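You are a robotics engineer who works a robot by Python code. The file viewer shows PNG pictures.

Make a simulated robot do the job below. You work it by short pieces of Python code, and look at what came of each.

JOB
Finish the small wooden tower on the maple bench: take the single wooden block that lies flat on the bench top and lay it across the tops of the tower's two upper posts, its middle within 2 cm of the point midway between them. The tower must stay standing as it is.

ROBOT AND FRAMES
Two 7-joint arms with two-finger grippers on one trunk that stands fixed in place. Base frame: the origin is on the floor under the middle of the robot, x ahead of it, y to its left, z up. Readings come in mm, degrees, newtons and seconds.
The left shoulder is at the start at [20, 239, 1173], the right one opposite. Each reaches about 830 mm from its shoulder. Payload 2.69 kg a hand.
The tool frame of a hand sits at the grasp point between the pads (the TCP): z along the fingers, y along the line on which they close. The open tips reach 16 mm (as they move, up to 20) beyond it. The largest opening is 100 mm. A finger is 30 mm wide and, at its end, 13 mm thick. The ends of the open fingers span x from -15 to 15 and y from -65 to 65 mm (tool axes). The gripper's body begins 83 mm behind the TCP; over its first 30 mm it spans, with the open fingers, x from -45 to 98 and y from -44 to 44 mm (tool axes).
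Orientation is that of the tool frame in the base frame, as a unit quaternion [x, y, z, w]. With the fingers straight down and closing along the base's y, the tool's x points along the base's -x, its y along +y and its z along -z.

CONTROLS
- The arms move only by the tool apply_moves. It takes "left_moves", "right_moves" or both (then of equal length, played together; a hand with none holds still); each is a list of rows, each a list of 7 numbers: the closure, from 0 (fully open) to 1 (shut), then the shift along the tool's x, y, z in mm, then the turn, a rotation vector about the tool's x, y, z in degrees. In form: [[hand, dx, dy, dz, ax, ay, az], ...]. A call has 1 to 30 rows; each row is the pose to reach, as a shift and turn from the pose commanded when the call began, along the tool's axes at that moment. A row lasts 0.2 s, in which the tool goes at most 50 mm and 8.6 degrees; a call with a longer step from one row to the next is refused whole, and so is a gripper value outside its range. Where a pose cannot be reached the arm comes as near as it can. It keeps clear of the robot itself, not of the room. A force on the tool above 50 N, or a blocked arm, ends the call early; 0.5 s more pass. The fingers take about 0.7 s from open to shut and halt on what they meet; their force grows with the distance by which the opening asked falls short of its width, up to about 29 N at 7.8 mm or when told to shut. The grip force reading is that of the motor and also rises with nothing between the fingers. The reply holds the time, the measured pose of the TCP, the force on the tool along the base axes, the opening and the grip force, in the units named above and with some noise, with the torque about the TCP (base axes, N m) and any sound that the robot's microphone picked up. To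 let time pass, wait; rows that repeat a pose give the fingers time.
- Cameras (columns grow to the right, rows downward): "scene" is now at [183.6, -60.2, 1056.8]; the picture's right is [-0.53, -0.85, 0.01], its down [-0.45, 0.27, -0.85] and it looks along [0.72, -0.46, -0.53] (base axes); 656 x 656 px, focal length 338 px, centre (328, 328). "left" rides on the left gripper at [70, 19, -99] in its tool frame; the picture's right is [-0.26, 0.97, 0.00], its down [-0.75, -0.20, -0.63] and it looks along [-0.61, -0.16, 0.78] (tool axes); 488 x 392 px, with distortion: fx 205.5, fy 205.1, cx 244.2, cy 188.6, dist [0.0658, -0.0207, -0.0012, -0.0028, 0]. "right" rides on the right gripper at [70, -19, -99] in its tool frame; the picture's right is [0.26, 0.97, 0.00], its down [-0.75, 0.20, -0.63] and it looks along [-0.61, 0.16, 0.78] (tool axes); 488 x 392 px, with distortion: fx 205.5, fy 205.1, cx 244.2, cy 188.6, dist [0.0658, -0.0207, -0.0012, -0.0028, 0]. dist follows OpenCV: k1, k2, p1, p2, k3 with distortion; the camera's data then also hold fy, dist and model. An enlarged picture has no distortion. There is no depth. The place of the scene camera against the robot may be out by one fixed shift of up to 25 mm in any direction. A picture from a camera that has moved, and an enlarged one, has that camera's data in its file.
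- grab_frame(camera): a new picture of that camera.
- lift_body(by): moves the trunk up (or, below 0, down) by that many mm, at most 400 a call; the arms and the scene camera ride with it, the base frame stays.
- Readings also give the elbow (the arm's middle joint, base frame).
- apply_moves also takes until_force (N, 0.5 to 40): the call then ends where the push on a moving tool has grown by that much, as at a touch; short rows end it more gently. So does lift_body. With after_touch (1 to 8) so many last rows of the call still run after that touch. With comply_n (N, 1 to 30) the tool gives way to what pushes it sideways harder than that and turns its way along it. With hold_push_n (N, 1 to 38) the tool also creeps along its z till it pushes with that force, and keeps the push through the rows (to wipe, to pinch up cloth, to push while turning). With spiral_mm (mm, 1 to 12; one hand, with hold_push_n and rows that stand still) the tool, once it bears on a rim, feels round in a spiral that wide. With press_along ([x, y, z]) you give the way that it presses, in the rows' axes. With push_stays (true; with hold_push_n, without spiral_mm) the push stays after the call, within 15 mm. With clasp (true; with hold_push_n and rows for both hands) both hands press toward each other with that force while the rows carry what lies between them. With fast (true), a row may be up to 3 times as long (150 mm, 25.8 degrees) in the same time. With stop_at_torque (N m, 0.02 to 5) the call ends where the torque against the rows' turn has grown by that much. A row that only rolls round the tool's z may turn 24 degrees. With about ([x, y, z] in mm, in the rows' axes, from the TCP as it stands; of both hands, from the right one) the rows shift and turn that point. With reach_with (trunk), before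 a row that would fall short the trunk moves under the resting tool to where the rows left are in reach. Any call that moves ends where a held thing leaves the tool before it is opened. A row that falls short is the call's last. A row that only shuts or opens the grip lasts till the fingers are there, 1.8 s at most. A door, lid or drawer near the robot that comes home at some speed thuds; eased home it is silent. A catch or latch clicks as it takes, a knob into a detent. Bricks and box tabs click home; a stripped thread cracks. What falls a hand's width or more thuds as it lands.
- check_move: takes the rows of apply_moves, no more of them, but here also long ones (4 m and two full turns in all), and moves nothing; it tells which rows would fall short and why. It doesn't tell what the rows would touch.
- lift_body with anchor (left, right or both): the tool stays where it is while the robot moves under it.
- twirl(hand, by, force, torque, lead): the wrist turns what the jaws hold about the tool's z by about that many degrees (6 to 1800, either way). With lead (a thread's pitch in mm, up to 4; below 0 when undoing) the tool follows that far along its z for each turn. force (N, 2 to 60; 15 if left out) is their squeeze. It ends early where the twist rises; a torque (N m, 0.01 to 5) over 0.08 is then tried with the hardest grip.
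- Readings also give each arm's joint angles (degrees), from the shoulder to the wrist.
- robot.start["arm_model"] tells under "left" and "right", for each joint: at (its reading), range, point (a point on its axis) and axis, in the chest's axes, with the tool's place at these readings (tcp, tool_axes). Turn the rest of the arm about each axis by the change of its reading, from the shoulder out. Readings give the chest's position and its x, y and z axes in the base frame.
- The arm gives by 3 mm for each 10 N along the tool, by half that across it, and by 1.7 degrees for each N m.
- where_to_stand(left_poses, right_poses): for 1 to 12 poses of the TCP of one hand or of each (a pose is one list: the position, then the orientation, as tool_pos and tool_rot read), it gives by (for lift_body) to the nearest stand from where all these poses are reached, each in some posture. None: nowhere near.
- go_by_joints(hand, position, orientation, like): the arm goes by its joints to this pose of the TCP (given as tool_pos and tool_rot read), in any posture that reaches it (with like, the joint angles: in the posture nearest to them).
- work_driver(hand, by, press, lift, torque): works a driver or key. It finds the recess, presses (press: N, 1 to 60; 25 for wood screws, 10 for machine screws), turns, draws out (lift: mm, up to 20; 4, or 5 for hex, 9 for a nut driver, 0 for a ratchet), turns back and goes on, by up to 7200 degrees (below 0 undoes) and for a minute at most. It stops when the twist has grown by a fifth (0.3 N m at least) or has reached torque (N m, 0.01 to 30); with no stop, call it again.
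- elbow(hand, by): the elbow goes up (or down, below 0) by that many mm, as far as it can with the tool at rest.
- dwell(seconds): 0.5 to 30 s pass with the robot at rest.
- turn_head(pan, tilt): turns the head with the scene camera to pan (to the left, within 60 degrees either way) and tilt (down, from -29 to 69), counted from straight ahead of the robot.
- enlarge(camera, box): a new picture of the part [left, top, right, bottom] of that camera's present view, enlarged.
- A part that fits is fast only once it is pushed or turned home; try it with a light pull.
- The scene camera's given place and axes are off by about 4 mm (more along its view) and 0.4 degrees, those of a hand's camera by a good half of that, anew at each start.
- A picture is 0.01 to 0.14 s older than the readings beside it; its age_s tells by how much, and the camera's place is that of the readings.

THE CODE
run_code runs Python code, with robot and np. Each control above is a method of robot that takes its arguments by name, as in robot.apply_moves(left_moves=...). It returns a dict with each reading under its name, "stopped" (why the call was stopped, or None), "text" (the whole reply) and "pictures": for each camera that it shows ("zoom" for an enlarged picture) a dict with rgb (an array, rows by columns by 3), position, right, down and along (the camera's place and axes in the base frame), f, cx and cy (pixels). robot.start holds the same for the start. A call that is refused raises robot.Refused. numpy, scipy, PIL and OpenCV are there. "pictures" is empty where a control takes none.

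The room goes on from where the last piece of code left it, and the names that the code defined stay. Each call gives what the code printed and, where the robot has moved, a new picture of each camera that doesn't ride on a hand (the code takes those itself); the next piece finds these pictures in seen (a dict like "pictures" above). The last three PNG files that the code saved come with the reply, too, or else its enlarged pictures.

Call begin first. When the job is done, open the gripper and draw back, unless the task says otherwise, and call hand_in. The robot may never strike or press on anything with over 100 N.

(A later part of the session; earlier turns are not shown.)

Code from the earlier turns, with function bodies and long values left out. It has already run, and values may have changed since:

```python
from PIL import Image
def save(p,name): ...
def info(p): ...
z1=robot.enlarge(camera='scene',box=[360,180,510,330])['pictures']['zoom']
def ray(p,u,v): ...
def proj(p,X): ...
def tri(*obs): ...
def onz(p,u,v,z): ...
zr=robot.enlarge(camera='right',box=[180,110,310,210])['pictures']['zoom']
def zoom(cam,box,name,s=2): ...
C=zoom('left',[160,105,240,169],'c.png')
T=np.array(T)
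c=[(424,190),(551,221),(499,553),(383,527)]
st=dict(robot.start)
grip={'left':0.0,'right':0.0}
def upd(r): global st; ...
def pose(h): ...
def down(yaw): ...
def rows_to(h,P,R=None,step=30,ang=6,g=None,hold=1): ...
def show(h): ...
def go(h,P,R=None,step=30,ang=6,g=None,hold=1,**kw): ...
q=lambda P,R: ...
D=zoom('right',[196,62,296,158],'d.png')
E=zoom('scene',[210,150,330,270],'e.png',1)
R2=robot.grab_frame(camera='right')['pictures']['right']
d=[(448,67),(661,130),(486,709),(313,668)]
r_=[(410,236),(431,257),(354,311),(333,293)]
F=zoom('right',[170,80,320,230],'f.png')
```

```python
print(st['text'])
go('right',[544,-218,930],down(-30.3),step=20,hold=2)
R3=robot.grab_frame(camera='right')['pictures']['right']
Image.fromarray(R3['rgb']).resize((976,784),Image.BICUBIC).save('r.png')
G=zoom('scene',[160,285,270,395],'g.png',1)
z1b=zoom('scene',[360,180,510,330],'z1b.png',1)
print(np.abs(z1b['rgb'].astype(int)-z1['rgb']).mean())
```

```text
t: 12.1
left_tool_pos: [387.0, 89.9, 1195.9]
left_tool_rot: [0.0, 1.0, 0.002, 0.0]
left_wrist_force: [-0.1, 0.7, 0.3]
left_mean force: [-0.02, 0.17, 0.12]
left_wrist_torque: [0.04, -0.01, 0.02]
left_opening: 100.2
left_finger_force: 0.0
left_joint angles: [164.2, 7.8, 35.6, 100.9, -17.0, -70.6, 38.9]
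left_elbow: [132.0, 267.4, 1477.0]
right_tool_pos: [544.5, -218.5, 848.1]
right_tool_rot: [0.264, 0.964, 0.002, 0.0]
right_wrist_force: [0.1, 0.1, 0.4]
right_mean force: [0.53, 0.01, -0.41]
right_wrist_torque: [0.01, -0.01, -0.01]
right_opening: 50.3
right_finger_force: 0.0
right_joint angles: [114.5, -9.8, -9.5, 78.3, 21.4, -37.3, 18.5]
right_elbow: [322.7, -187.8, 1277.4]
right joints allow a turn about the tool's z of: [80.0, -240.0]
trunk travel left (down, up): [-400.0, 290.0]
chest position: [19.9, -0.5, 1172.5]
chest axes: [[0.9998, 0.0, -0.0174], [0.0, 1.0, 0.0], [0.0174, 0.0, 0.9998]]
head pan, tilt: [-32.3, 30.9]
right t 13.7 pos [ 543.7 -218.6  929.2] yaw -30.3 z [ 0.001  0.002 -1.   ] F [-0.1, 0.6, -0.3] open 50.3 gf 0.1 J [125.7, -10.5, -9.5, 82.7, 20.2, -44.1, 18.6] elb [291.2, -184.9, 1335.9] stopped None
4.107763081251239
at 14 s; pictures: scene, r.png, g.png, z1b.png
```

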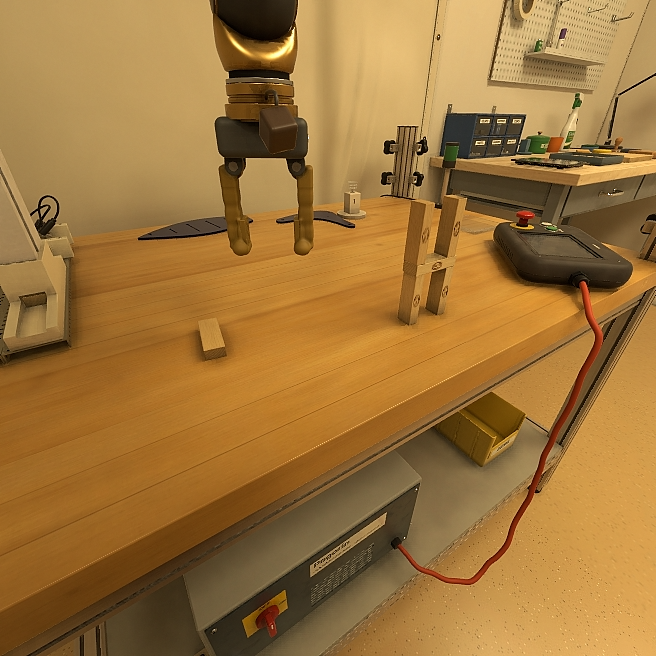

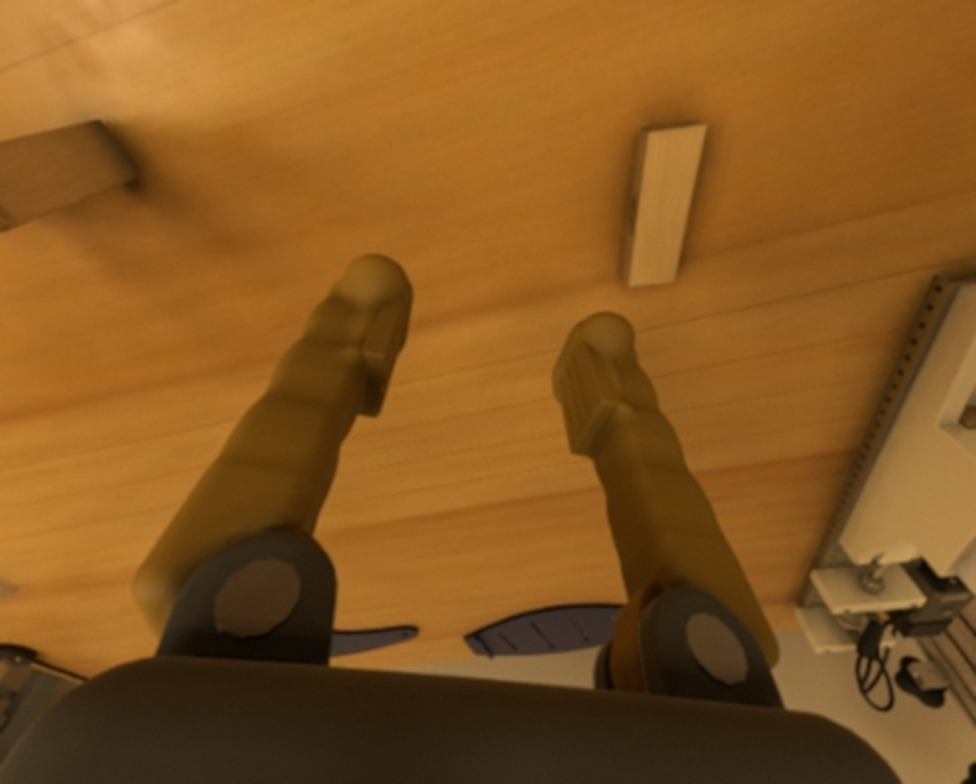

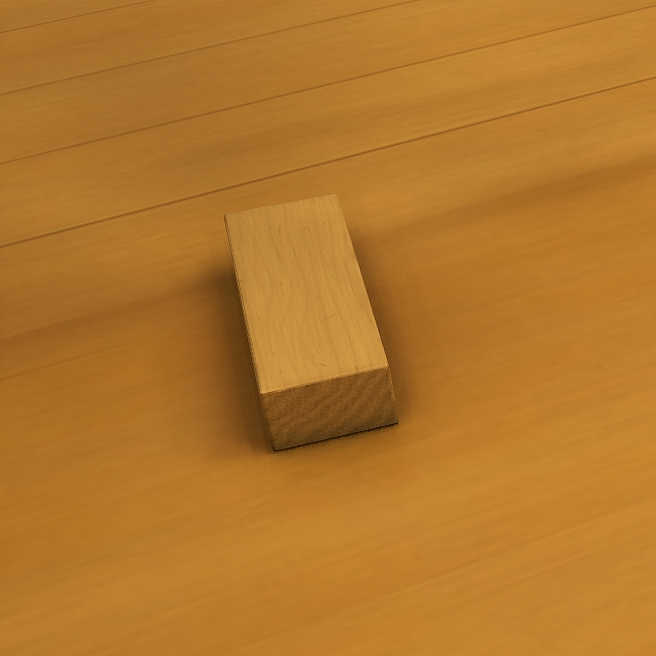

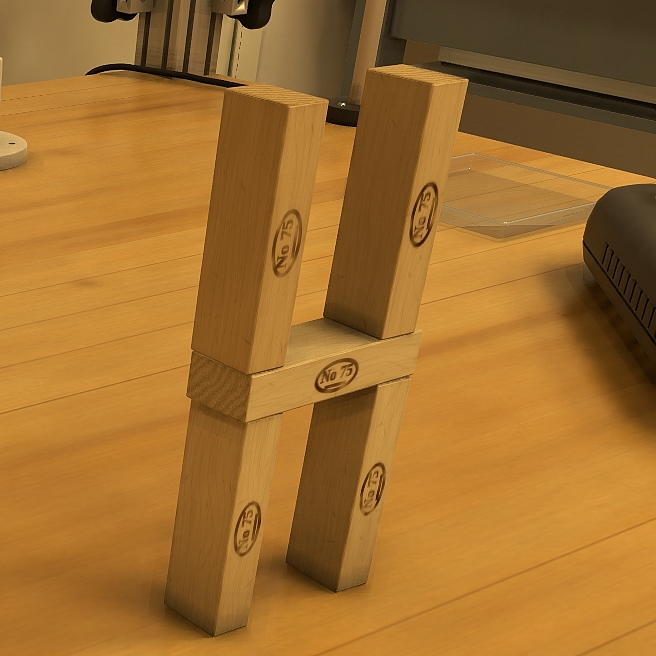

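```python
def blk(p,d,z=814.5):
    P=np.array([onz(p,*k,z) for k in d]); ax=(P[2]+P[3]-P[0]-P[1])/2
    print(z,P.mean(0),np.linalg.norm(ax),np.degrees(np.arctan2(ax[1],ax[0])),np.linalg.norm(P[0]-P[1]),np.linalg.norm(P[2]-P[3]))
    return P.mean(0),np.degrees(np.arctan2(ax[1],ax[0]))
cb,yb=blk(R3,[(x/2-0.25,y/2-0.25) for x,y in [(648,131),(707,124),(674,282),(629,286)]])
go('right',[cb[0],cb[1],915],down(yb),step=20,hold=2)
D2=zoom('right',[186,55,306,165],'d.png')
```

```text
814.5 [ 563.075 -134.65   814.5  ] 74.78678024891835 -9.078172924696581 25.106572844575968 24.49836729253606
right t 15.3 pos [ 563.5 -134.6  915. ] yaw -8.8 z [-0.004 -0.002 -1.   ] F [-0.6, -0.2, 0.0] open 50.3 gf 0.1 J [120.5, -15.2, -2.2, 72.0, 12.6, -47.7, 12.5] elb [301.3, -158.8, 1308.3] stopped None
at 15 s; pictures: scene, d.png
```

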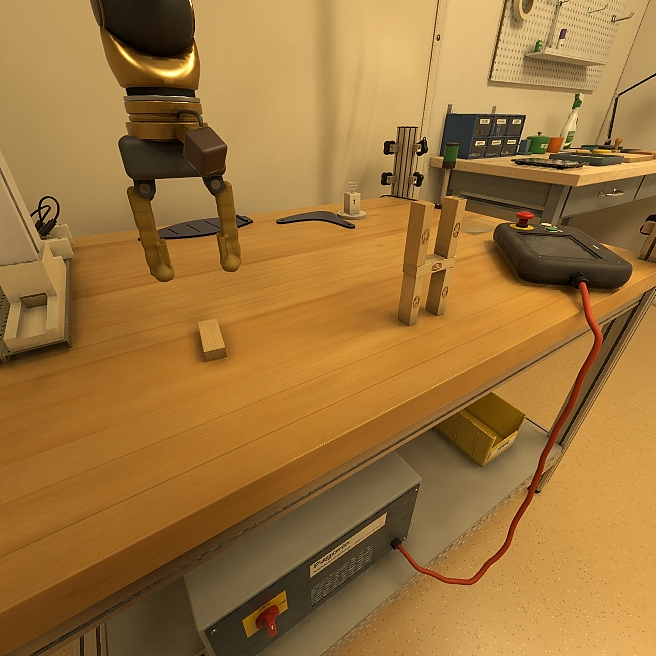

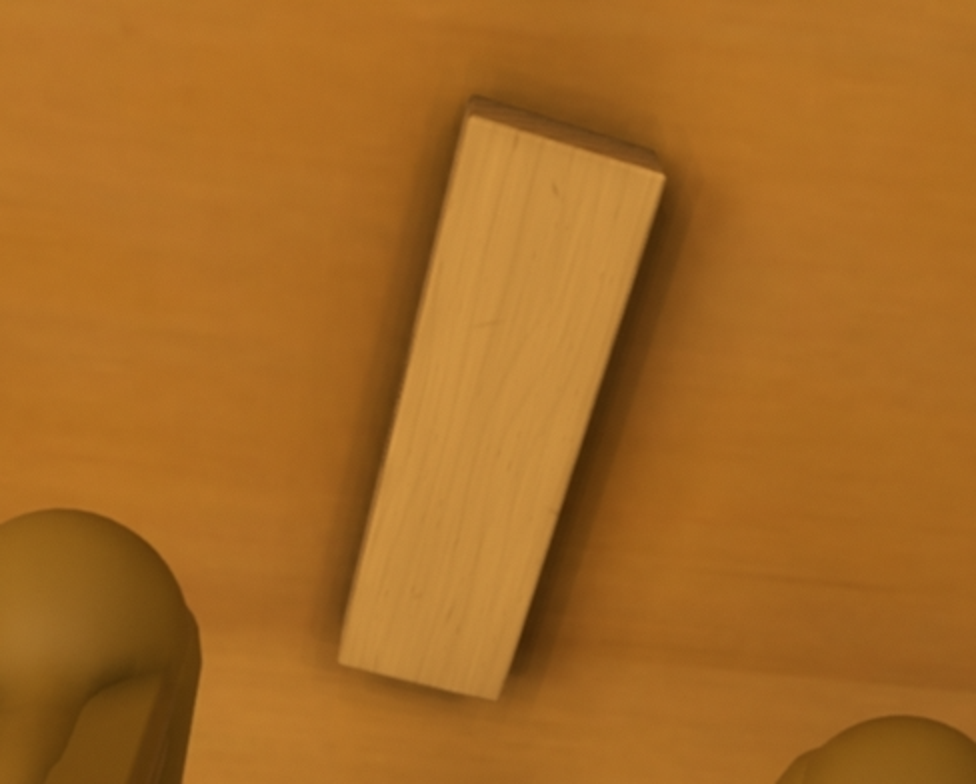

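```python
cb,yb=blk(D2,[(469,114),(666,175),(498,699),(339,662)])
print(robot.check_move(right_moves=rows_to('right',[520,-200,1060],down(-50),hold=0)+[rows_to('right',[469,-411,1050],down(-90))[-1],rows_to('right',[469,-411,980],down(-90))[-1]])['text'])
go('right',[cb[0],cb[1],848],down(yb),step=15,hold=2)
F=zoom('right',[170,80,320,230],'f.png')
```

```text
814.5 [ 564.575 -134.475  814.5  ] 74.18642059029408 -9.113155575075437 24.709714688761586 24.367396249907372
every row is in reach
right t 16.9 pos [ 563.3 -137.6  849.3] yaw -9.4 z [ 0.004 -0.002 -1.   ] F [-0.1, 0.1, 0.6] open 50.3 gf 0.0 J [111.3, -15.0, -3.3, 68.2, 12.2, -42.1, 13.2] elb [320.7, -156.0, 1261.6] stopped None
at 17 s; pictures: scene, f.png
```

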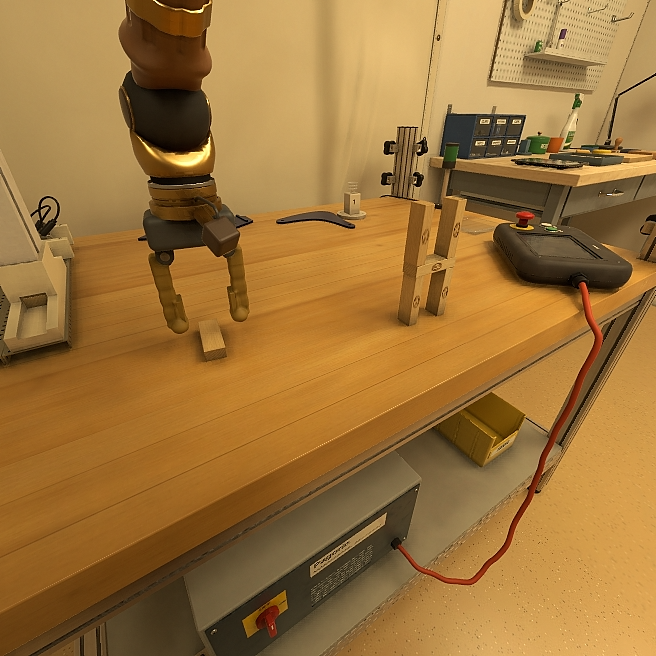

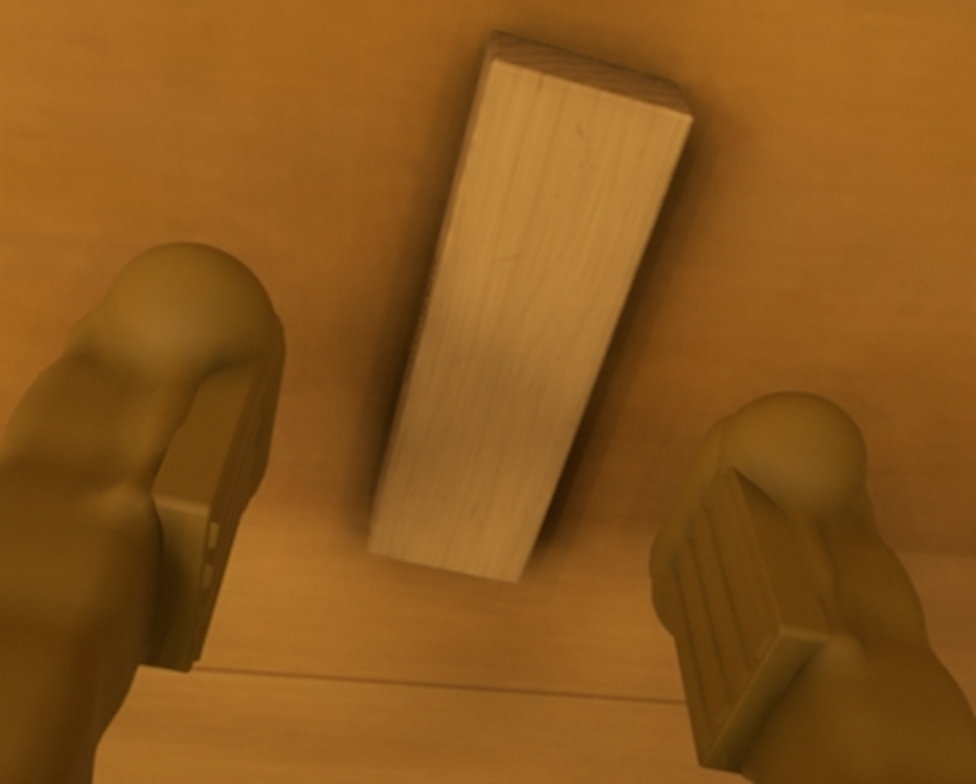

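```python
f=[(493,58),(693,118),(518,582),(369,549)]
d2=[(469,114),(666,175),(498,699),(339,662)]
r3=[(x/2-0.25,y/2-0.25) for x,y in [(648,131),(707,124),(674,282),(629,286)]]
for i in range(4): print(tri((F,*f[i]),(D2,*d2[i]),(R3,*r3[i])))
cb,yb=blk(F,f)
go('right',[cb[0],cb[1],832],down(yb),step=8,hold=2)
```

```text
(array([ 525.1, -141. ,  813.2]), [0.7, 1.2, 0.9])
(array([ 529.1, -116.8,  814.3]), [0.9, 0.9, 0.8])
(array([ 603. , -128.7,  813.2]), [1.1, 0.7, 0.6])
(array([ 599.1, -152.8,  812.9]), [1.1, 1.1, 0.6])
814.5 [ 562.825 -135.725  814.5  ] 73.54389845527626 -9.430302663179086 24.38216561341506 24.10497873884147
right t 18.6 pos [ 562.8 -133.1  832.2] yaw -9.4 z [-0.006  0.002 -1.   ] F [0.4, 0.7, -0.5] open 50.3 gf 0.2 J [108.6, -15.1, -3.5, 66.1, 12.1, -41.9, 13.6] elb [326.8, -158.6, 1244.7] stopped None
at 19 s; pictures: scene
```

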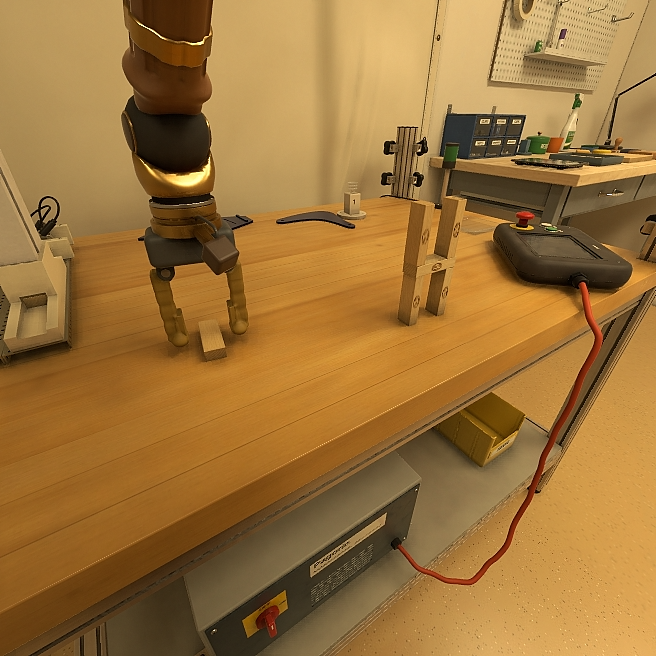

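```python
def rel(h,d,n=1,hold=1,g=None,w=(0,0,0),**kw):
    p,r=pose(h); dt=r.inv().apply(np.array(d,float)); wt=r.inv().apply(np.array(w,float))
    if g is not None: grip[h]=g
    rows=[[grip[h],*map(float,dt*k/n),*map(float,wt*k/n)] for k in range(1,n+1)]
    rows+=[rows[-1]]*hold
    r=upd(robot.apply_moves(**{h+'_moves':rows},**kw)); show(h); return r
rel('right',[0.8,-1,-6],n=2,hold=2)
r=rel('right',[0,0,-13],n=13,hold=1,until_force=3)
print(r['text'][:200])
G=zoom('scene',[150,275,260,385],'g.png',1)
F=zoom('right',[170,90,320,240],'f.png')
```

```text
right t 19.4 pos [ 564.6 -135.3  825.9] yaw -9.4 z [-0.006  0.002 -1.   ] F [0.0, 0.2, 0.1] open 50.3 gf 0.1 J [107.6, -14.9, -3.7, 65.3, 12.0, -41.7, 13.6] elb [326.7, -159.7, 1241.1] stopped None
right t 21.8 pos [ 565.1 -133.7  820. ] yaw -9.5 z [-0.006  0.    -1.   ] F [-1.0, -0.1, 1.2] open 50.3 gf 0.2 J [106.6, -14.9, -3.9, 64.4, 11.9, -41.7, 13.8] elb [329.8, -154.2, 1236.2] stopped stopped in row 10 (right hand): the force on the tool changed by as much as was asked; the commanded pose now lies on the row's line, as far along as the tool got
t: 21.8
left_tool_pos: [385.4, 90.2, 1195.0]
left_tool_rot: [0.0, 1.0, 0.002, 0.0]
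left_wrist_force: [0.0, -0.1, -0.2]
left_wrist_torque: [0.0, 0.0, 0.02]
left_opening: 100.2
left_finger_force: 0.1
le
at 22 s; pictures: scene, g.png, f.png
```

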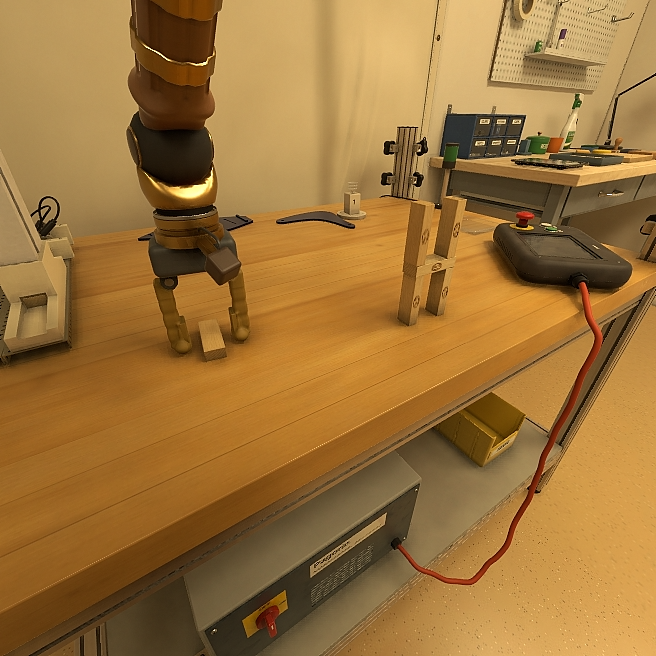

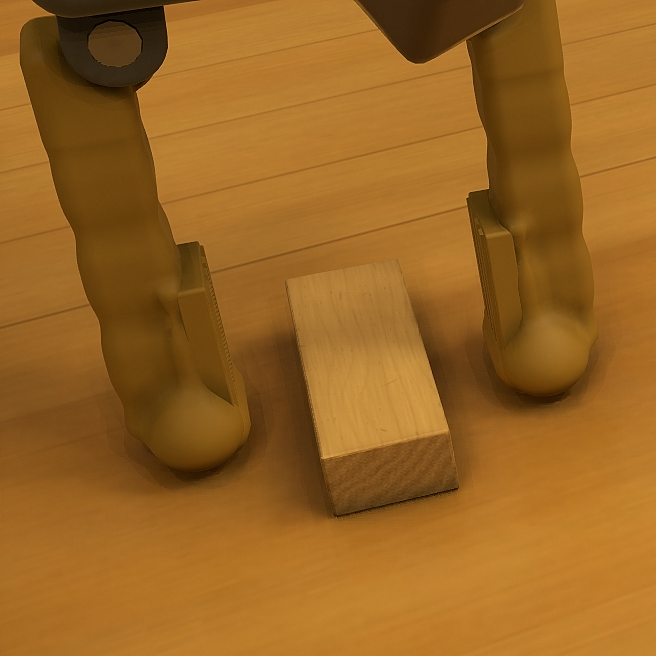

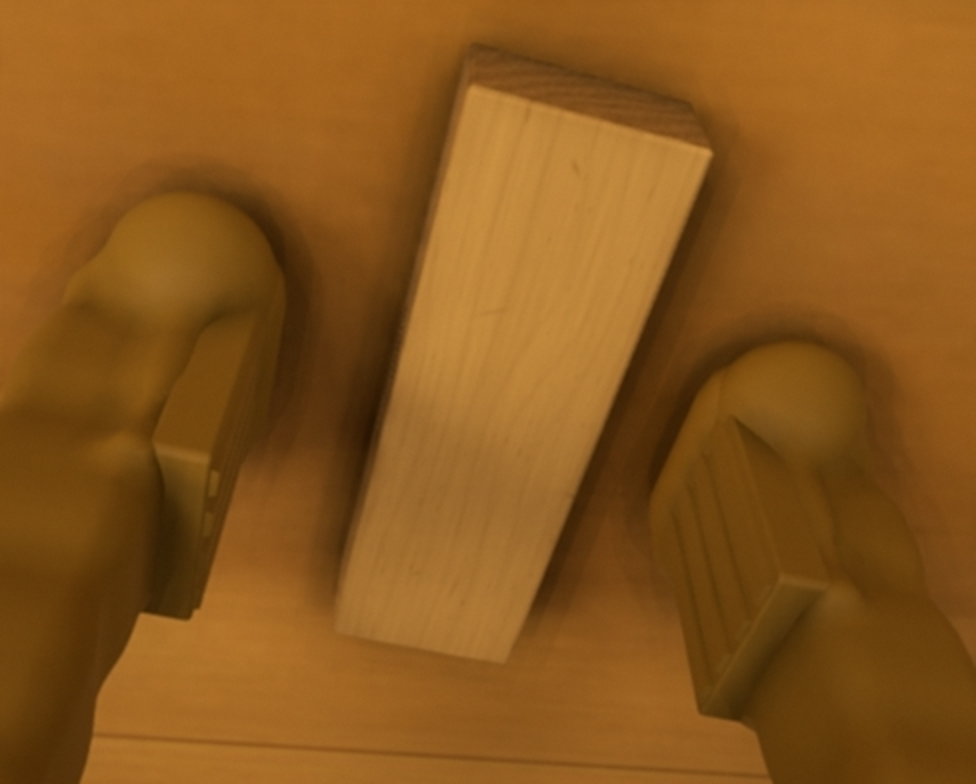

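```python
rel('right',[-0.5,-0.7,1.3],n=1,hold=2)
rows=[[g,0,0,0,0,0,0] for g in (0.58,0.66,0.71,0.75,0.79,0.82,0.82,0.82)]
grip['right']=0.82
upd(robot.apply_moves(right_moves=rows)); show('right')
G=zoom('scene',[150,275,260,385],'g.png',1)
F=zoom('right',[170,90,320,240],'f.png')
```

```text
right t 22.5 pos [ 563.8 -135.   821.8] yaw -9.4 z [-0.006  0.002 -1.   ] F [0.2, -0.3, 0.5] open 50.3 gf 0.0 J [106.8, -14.8, -3.8, 64.8, 11.9, -41.5, 13.6] elb [327.5, -158.8, 1235.0] stopped None
right t 25.9 pos [ 563.9 -135.   822. ] yaw -9.4 z [-0.002  0.    -1.   ] F [0.0, 0.1, 0.9] open 24.8 gf 16.8 J [106.9, -15.0, -3.8, 65.0, 11.8, -41.2, 13.7] elb [325.7, -157.0, 1235.9] stopped None
at 26 s; pictures: scene, g.png, f.png
```

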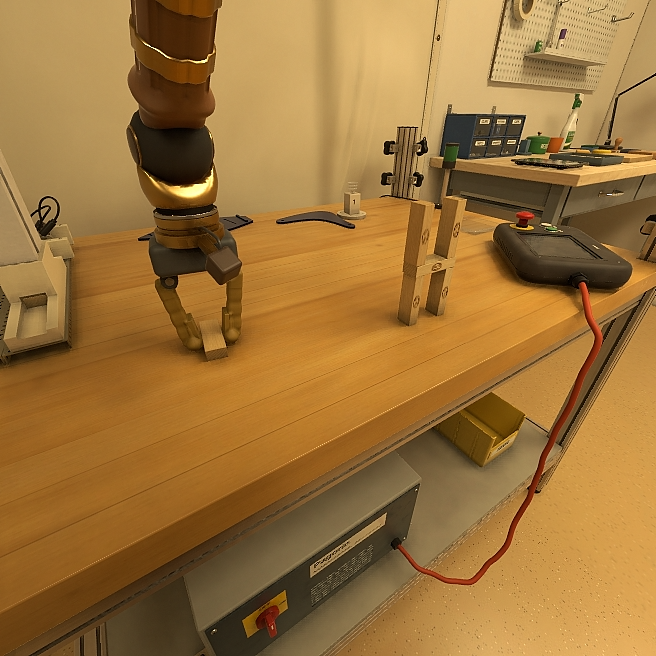

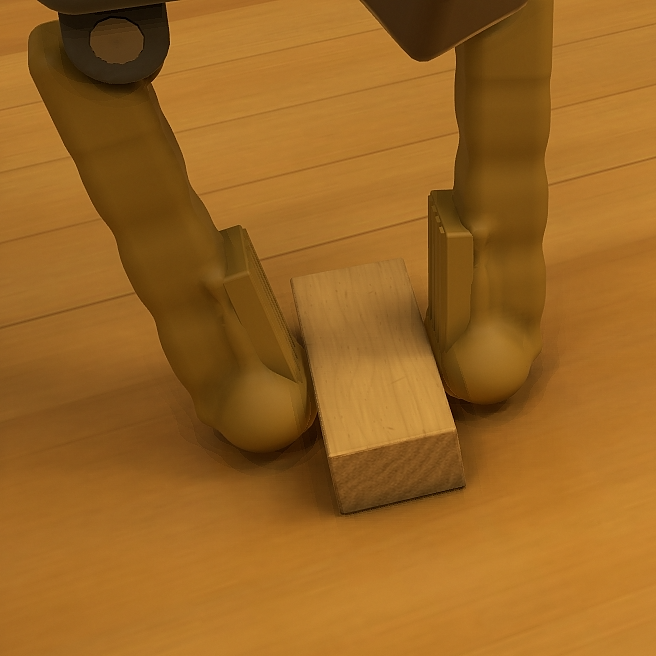

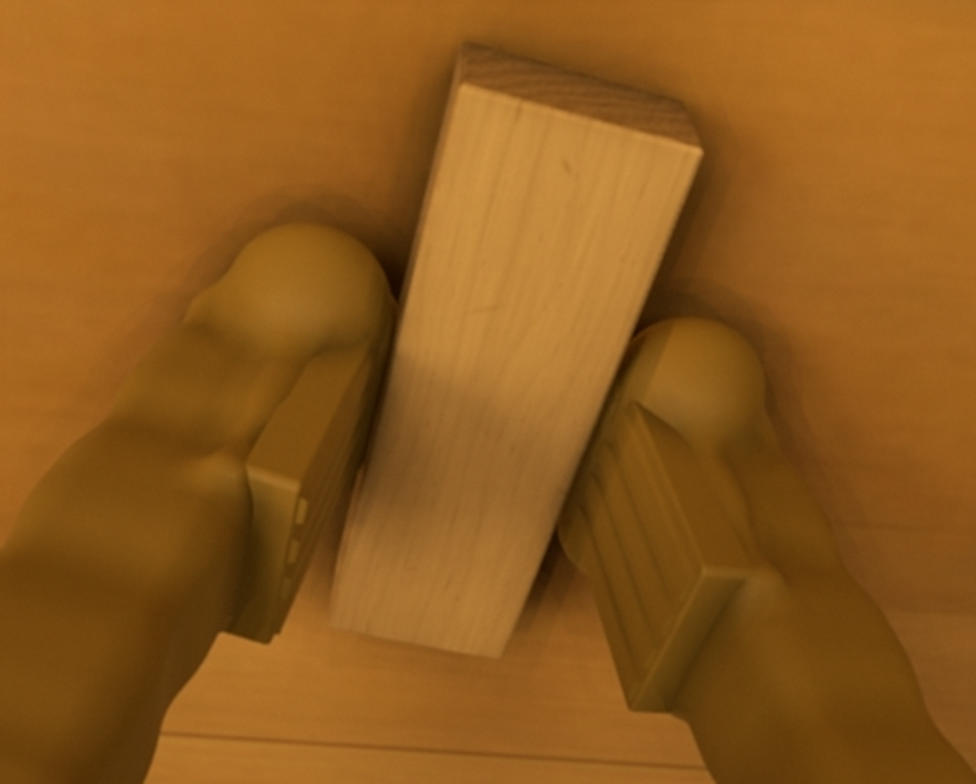

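```python
fg=[(462,83),(703,150),(498,657),(331,625)]
p,r=pose('right')
for z in (813.5,815):
    blk(F,fg,z); print(r.inv().apply(np.array([onz(F,*k,z) for k in fg])-p).round(1))
Fg=F
rel('right',[0,0,30],n=6,hold=1)
go('right',[560,-140,1040],down(-9.4),step=20,hold=2)
F=zoom('right',[170,90,320,240],'f.png')
```

```text
813.5 [ 564.125 -135.6    813.5  ] 74.62119337024846 -9.25404368901555 24.528350943347156 23.756472802164897
[[ 37.  -12.9   8.6]
 [ 37.   11.6   8.6]
 [-37.8  11.4   8.4]
 [-37.5 -12.3   8.4]]
815 [ 563.1   -135.725  815.   ] 73.56074020834757 -9.270248574494481 24.133793734098234 23.44376249666422
[[ 37.5 -13.    7.1]
 [ 37.4  11.1   7.1]
 [-36.2  11.    6.9]
 [-36.  -12.5   6.9]]
right t 27.6 pos [ 565.2 -135.   848.7] yaw -9.3 z [-0.002  0.    -1.   ] F [0.8, 0.5, 0.3] open 24.8 gf 17.0 J [111.3, -14.9, -3.1, 67.8, 12.0, -42.6, 13.4] elb [320.3, -157.1, 1261.3] stopped None
right t 30.4 pos [ 559.4 -140.4 1041.9] yaw -9.3 z [-0.002  0.004 -1.   ] F [-0.3, 0.3, 0.1] open 24.8 gf 17.8 J [134.6, -13.5, -0.8, 73.1, 11.4, -60.4, 12.9] elb [263.3, -162.5, 1372.7] stopped None
at 30 s; pictures: scene, f.png
```

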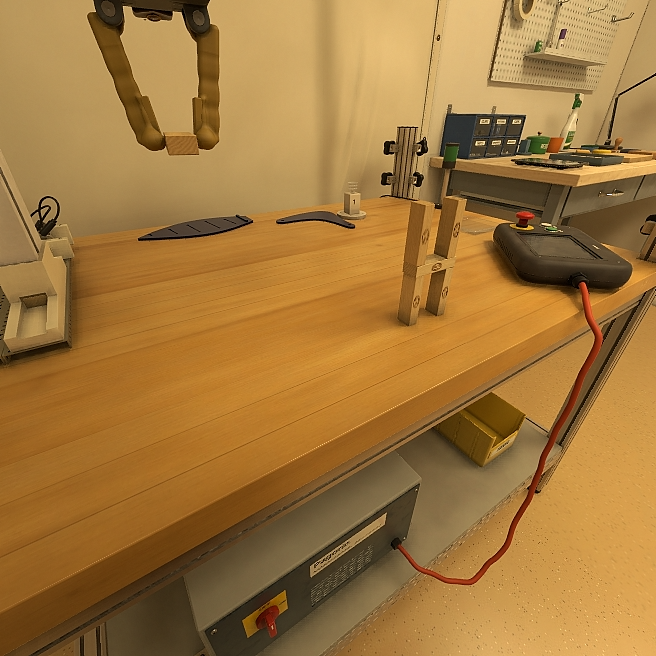

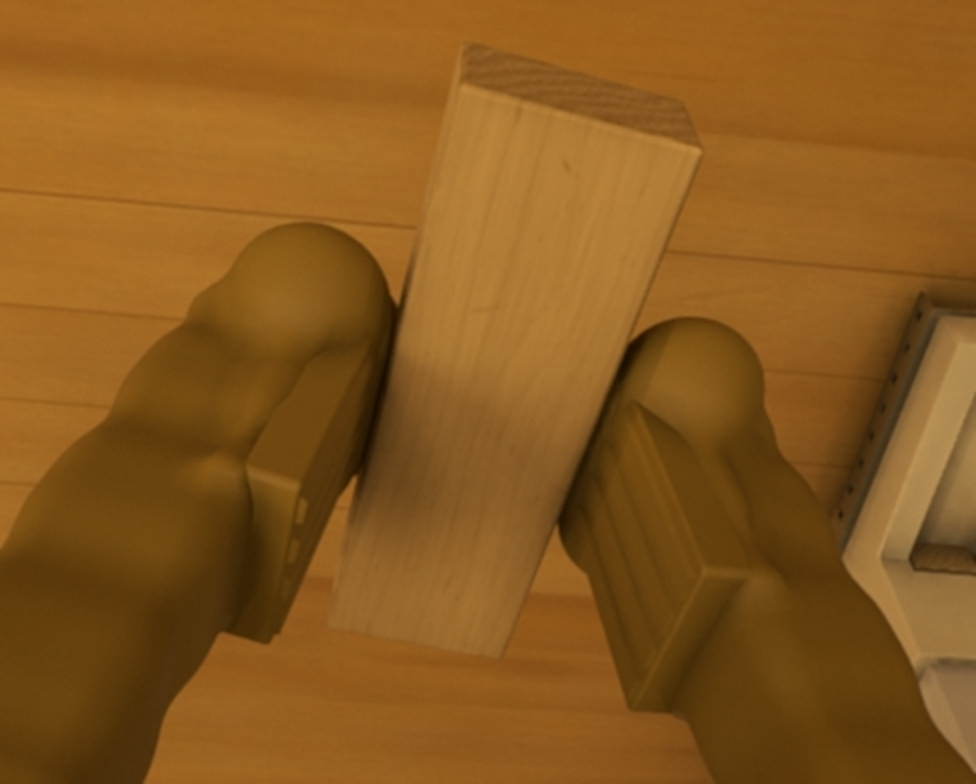

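```python
go('right',[535,-300,1055],down(-60),step=20,ang=5,hold=0)
go('right',[530,-400,1055],down(-90),step=15,ang=4,hold=3)
R4=robot.grab_frame(camera='right')['pictures']['right']
Image.fromarray(R4['rgb']).resize((976,784),Image.BICUBIC).save('r.png')
uv=proj(R4,T); print(uv.round())
def boxof(uv,m=12):
    lo=uv.min(0)-m; hi=uv.max(0)+m
    return [int(lo[0]),int(lo[1]),int(hi[0]),int(hi[1])]
H1=zoom('right',boxof(uv),'h1.png'); print(proj(H1,T).round())
```

```text
right t 33.6 pos [ 533.7 -299.  1055. ] yaw -60.0 z [-0.    -0.004 -1.   ] F [0.5, -0.6, 0.3] open 24.8 gf 17.5 J [138.5, -5.8, -18.1, 82.8, 19.0, -58.4, 40.0] elb [256.7, -215.0, 1397.8] stopped None
right t 35.9 pos [ 528.8 -400.2 1054.2] yaw -90.1 z [ 0.003 -0.003 -1.   ] F [-0.4, 0.0, -0.8] open 24.8 gf 16.9 J [134.5, 1.2, -29.2, 77.4, 22.8, -61.4, 57.0] elb [269.9, -259.8, 1383.7] stopped None
[[161.  84.]
 [162.  64.]
 [193.  75.]
 [191.  94.]
 [160. 144.]
 [161. 131.]
 [187. 138.]
 [185. 151.]]
[[382. 230.]
 [390.  93.]
 [610. 167.]
 [593. 295.]
 [371. 655.]
 [378. 560.]
 [560. 611.]
 [547. 701.]]
at 36 s; pictures: scene, r.png, h1.png
```

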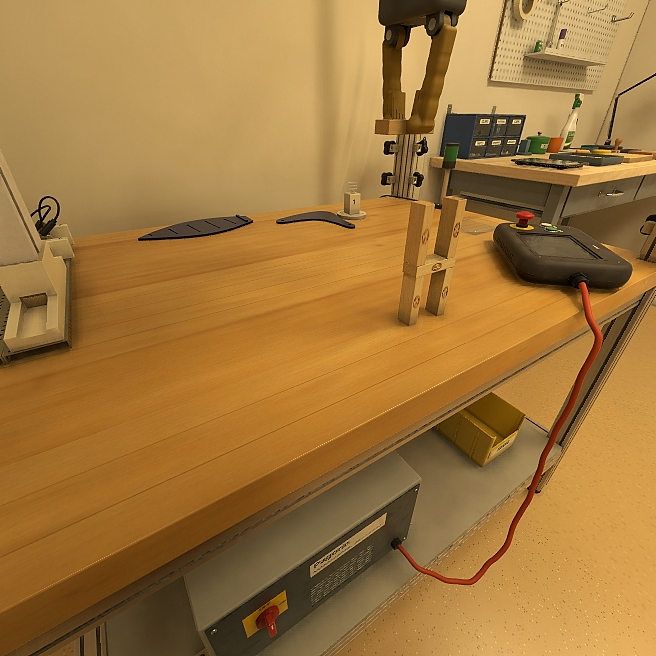

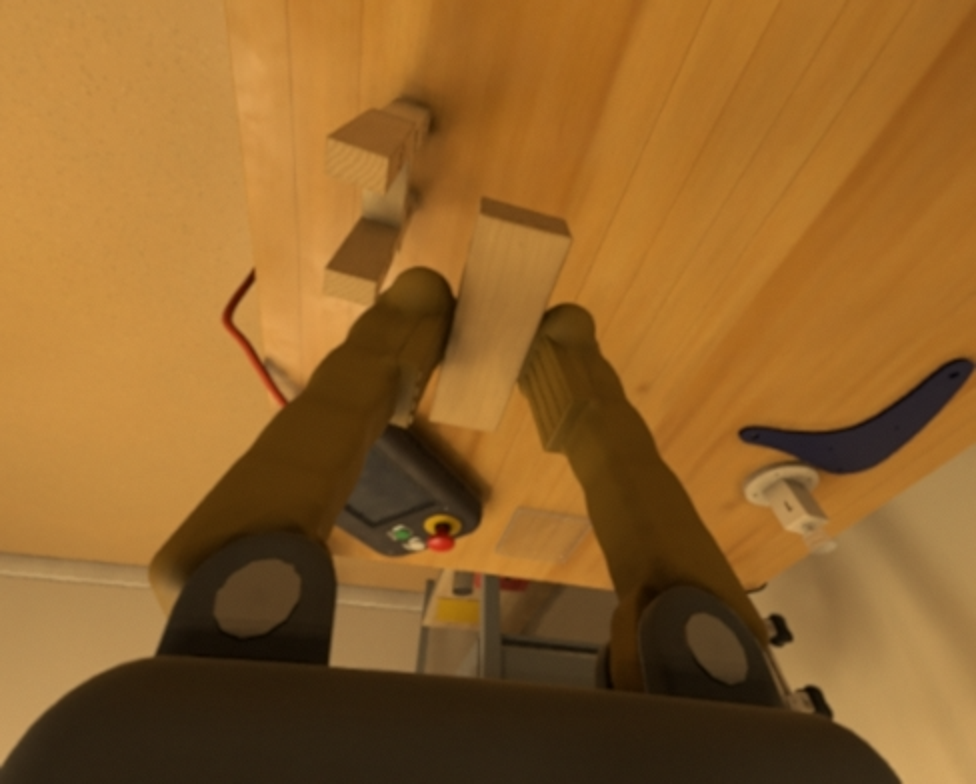

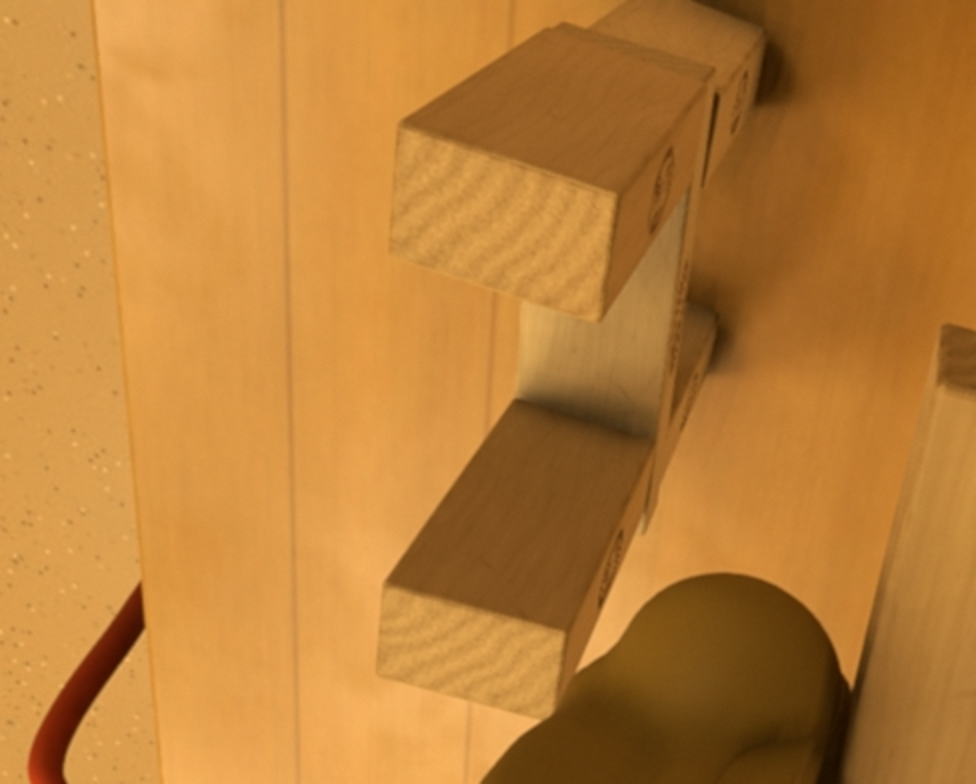

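```python
h1=[(389,256),(399,124),(616,193),(600,322),(376,675),(384,583),(566,631),(553,720)]
P=np.array([onz(H1,*k,964) for k in h1]); print(P,P.mean(0))
go('right',[425,-385,1055],down(-90),step=15,ang=4,hold=3)
R5=robot.grab_frame(camera='right')['pictures']['right']
uv=proj(R5,P)
H2=zoom('right',boxof(uv),'h2.png'); print(proj(H2,P).round())
```

```text
[[ 457.4 -391.9  964. ]
 [ 458.2 -377.6  964. ]
 [ 482.3 -378.4  964. ]
 [ 482.  -393.   964. ]
 [ 456.6 -448.4  964. ]
 [ 457.4 -434.   964. ]
 [ 481.7 -434.9  964. ]
 [ 481.1 -449.3  964. ]] [ 469.5875 -413.4375  964.    ]
right t 38.0 pos [ 427.7 -384.9 1053.8] yaw -90.1 z [ 0.001 -0.001 -1.   ] F [-0.3, 0.6, -0.1] open 24.8 gf 16.8 J [148.8, -3.5, -29.9, 106.0, 24.2, -49.2, 49.3] elb [210.1, -235.6, 1437.1] stopped None
[[441. 234.]
 [495. 110.]
 [708. 175.]
 [648. 297.]
 [282. 638.]
 [323. 548.]
 [508. 595.]
 [463. 683.]]
at 38 s; pictures: scene, h2.png
```

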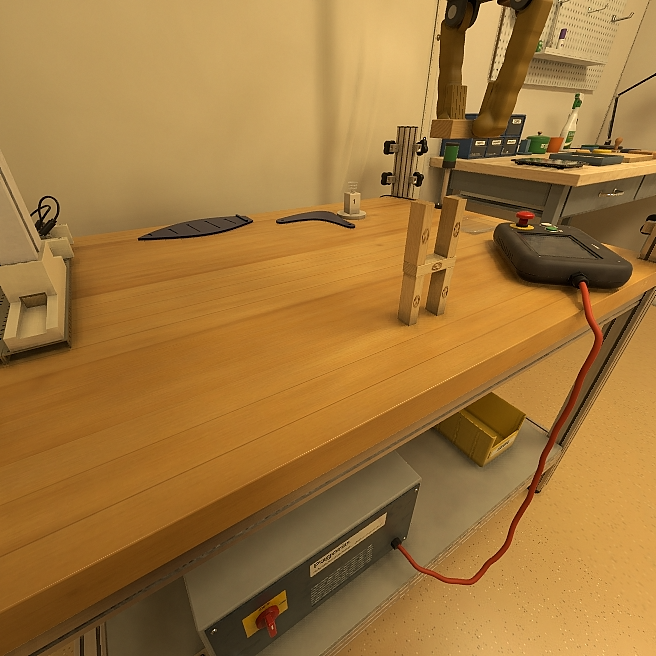

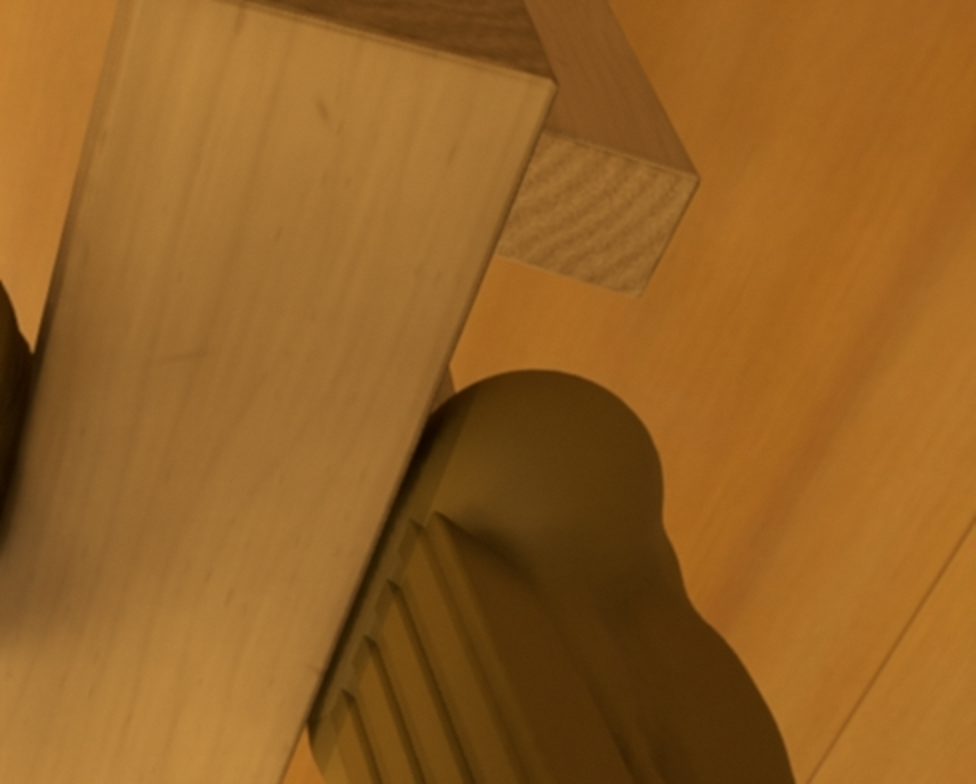

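```python
print(tri((H1,*h1[2]),(H2,700,177)),tri((H1,*h1[3]),(H2,639,297)))
go('right',[469.8,-413.3,1045],down(-90.8),step=10,hold=2)
go('right',[469.8,-413.3,1006],down(-90.8),step=6,hold=3)
G=zoom('scene',[380,140,495,255],'g.png',2)
F=zoom('right',[170,70,320,240],'f.png')
print(proj(F,P).round())
```

```text
(array([ 482.1, -379. ,  962.9]), [0.3, 0.3]) (array([ 481.7, -393.8,  962.3]), [0.2, 0.2])
right t 39.7 pos [ 468.8 -413.6 1045.2] yaw -90.6 z [ 0.003  0.006 -1.   ] F [0.3, -0.2, 0.0] open 24.8 gf 17.4 J [141.7, 1.1, -31.0, 93.5, 23.4, -53.5, 50.6] elb [241.1, -259.2, 1411.7] stopped None
right t 41.8 pos [ 469.5 -414.4 1008. ] yaw -91.0 z [ 0.  0. -1.] F [0.6, -0.4, 0.2] open 24.8 gf 17.6 J [137.8, 2.2, -29.5, 94.4, 24.6, -48.5, 50.4] elb [256.1, -264.1, 1393.8] stopped None
[[438. 196.]
 [465.  96.]
 [630. 145.]
 [595. 242.]
 [368. 497.]
 [387. 433.]
 [521. 465.]
 [497. 527.]]
at 42 s; pictures: scene, g.png, f.png
```

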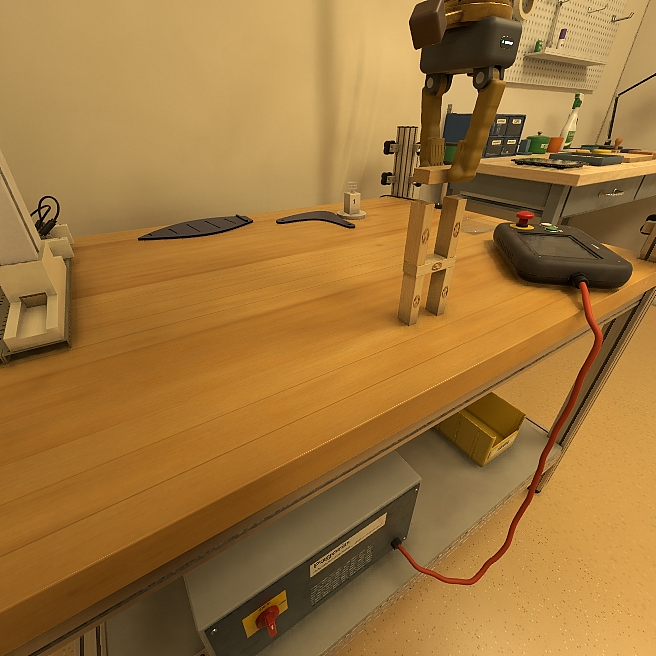

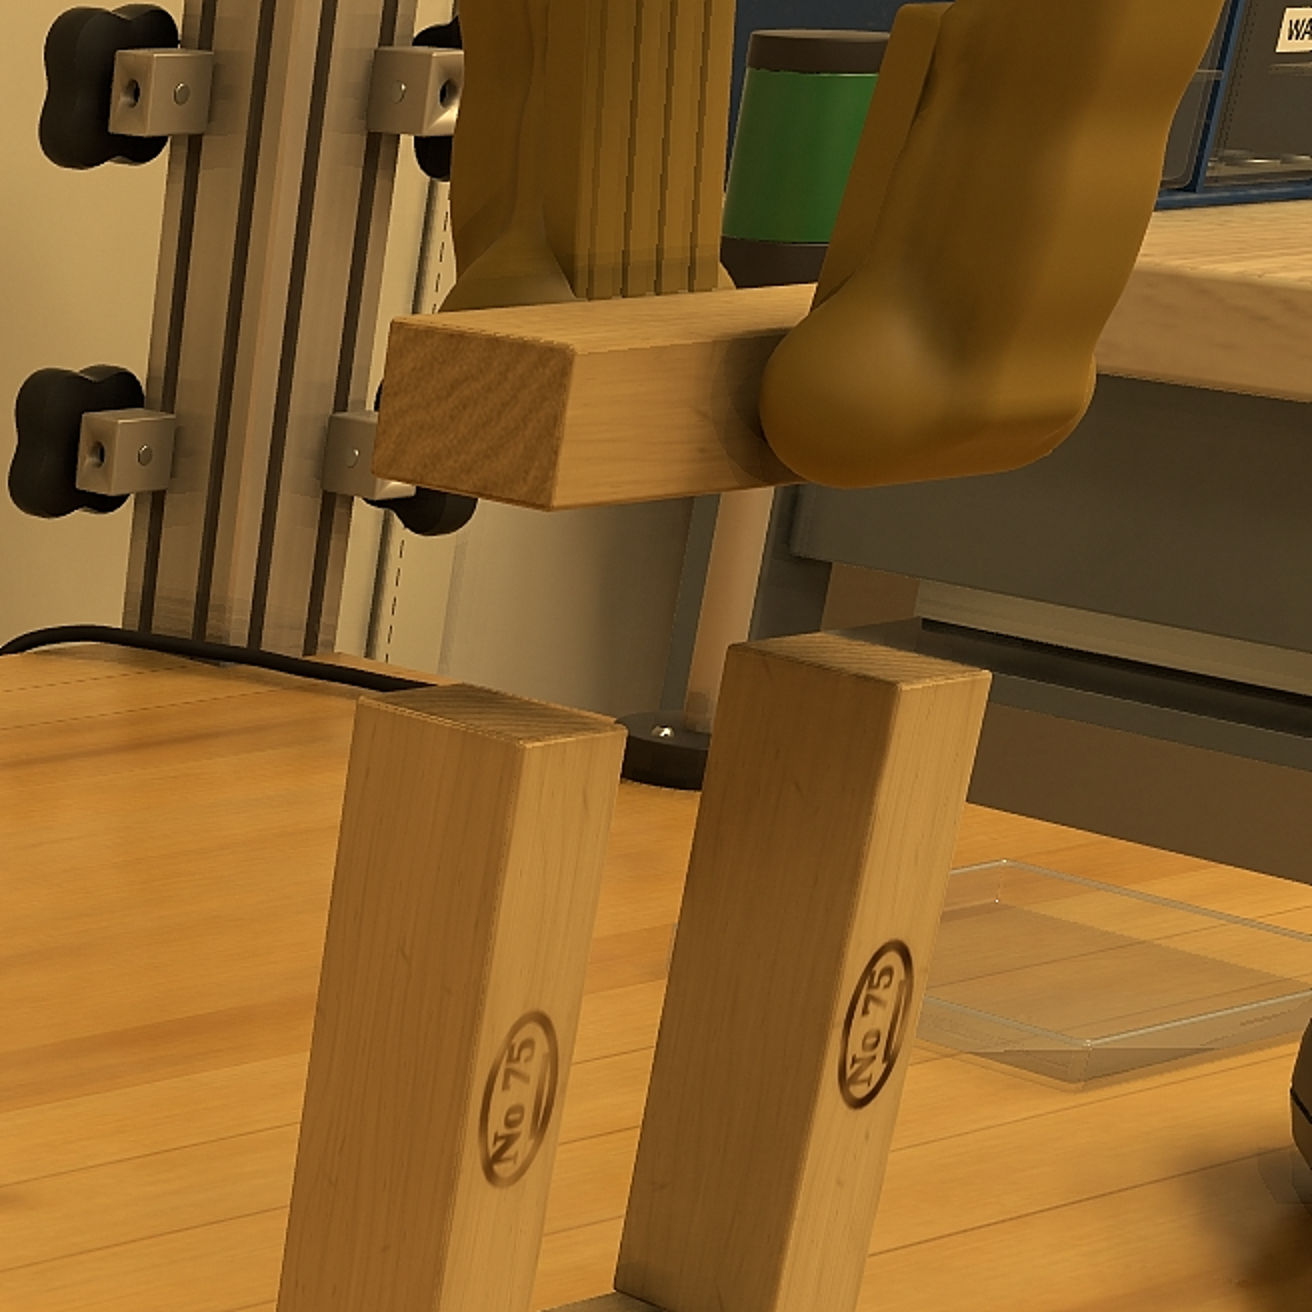

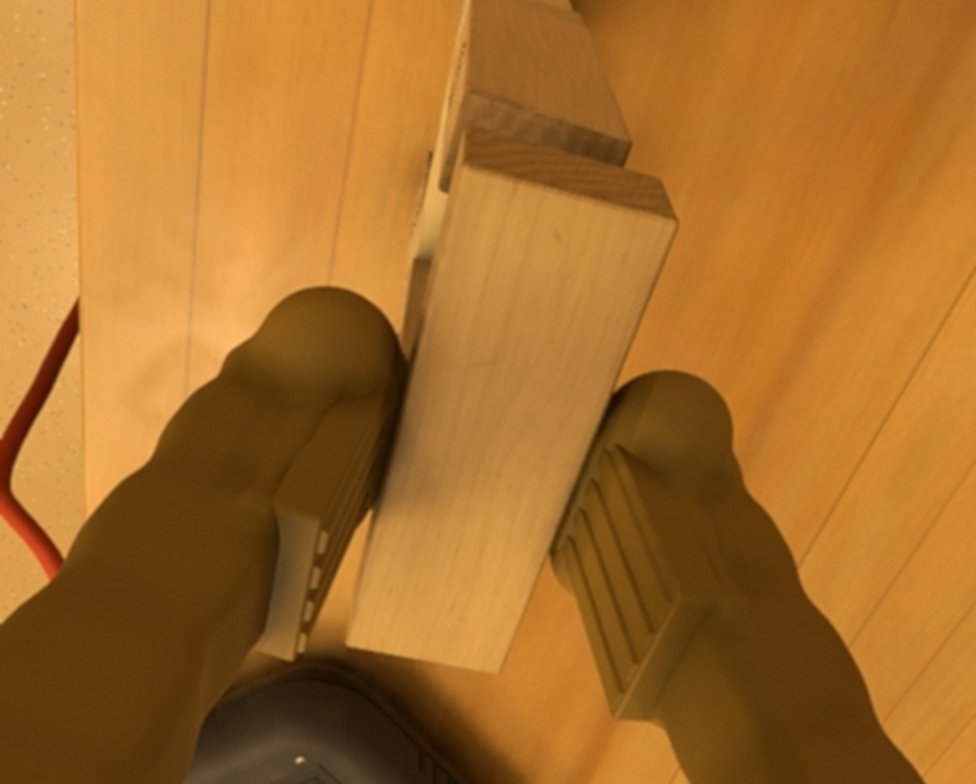

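```python
rel('right',[0.5,1.0,-15],n=8,hold=3)
G=zoom('scene',[385,150,495,260],'g.png',2)
F=zoom('right',[170,70,320,240],'f.png')
```

```text
right t 44.1 pos [ 469.6 -412.4  991. ] yaw -91.1 z [ 0.  0. -1.] F [0.1, -0.1, 0.0] open 24.8 gf 17.7 J [136.1, 2.8, -28.6, 94.6, 25.1, -46.4, 50.2] elb [261.0, -269.5, 1386.2] stopped None
at 44 s; pictures: scene, g.png, f.png
```

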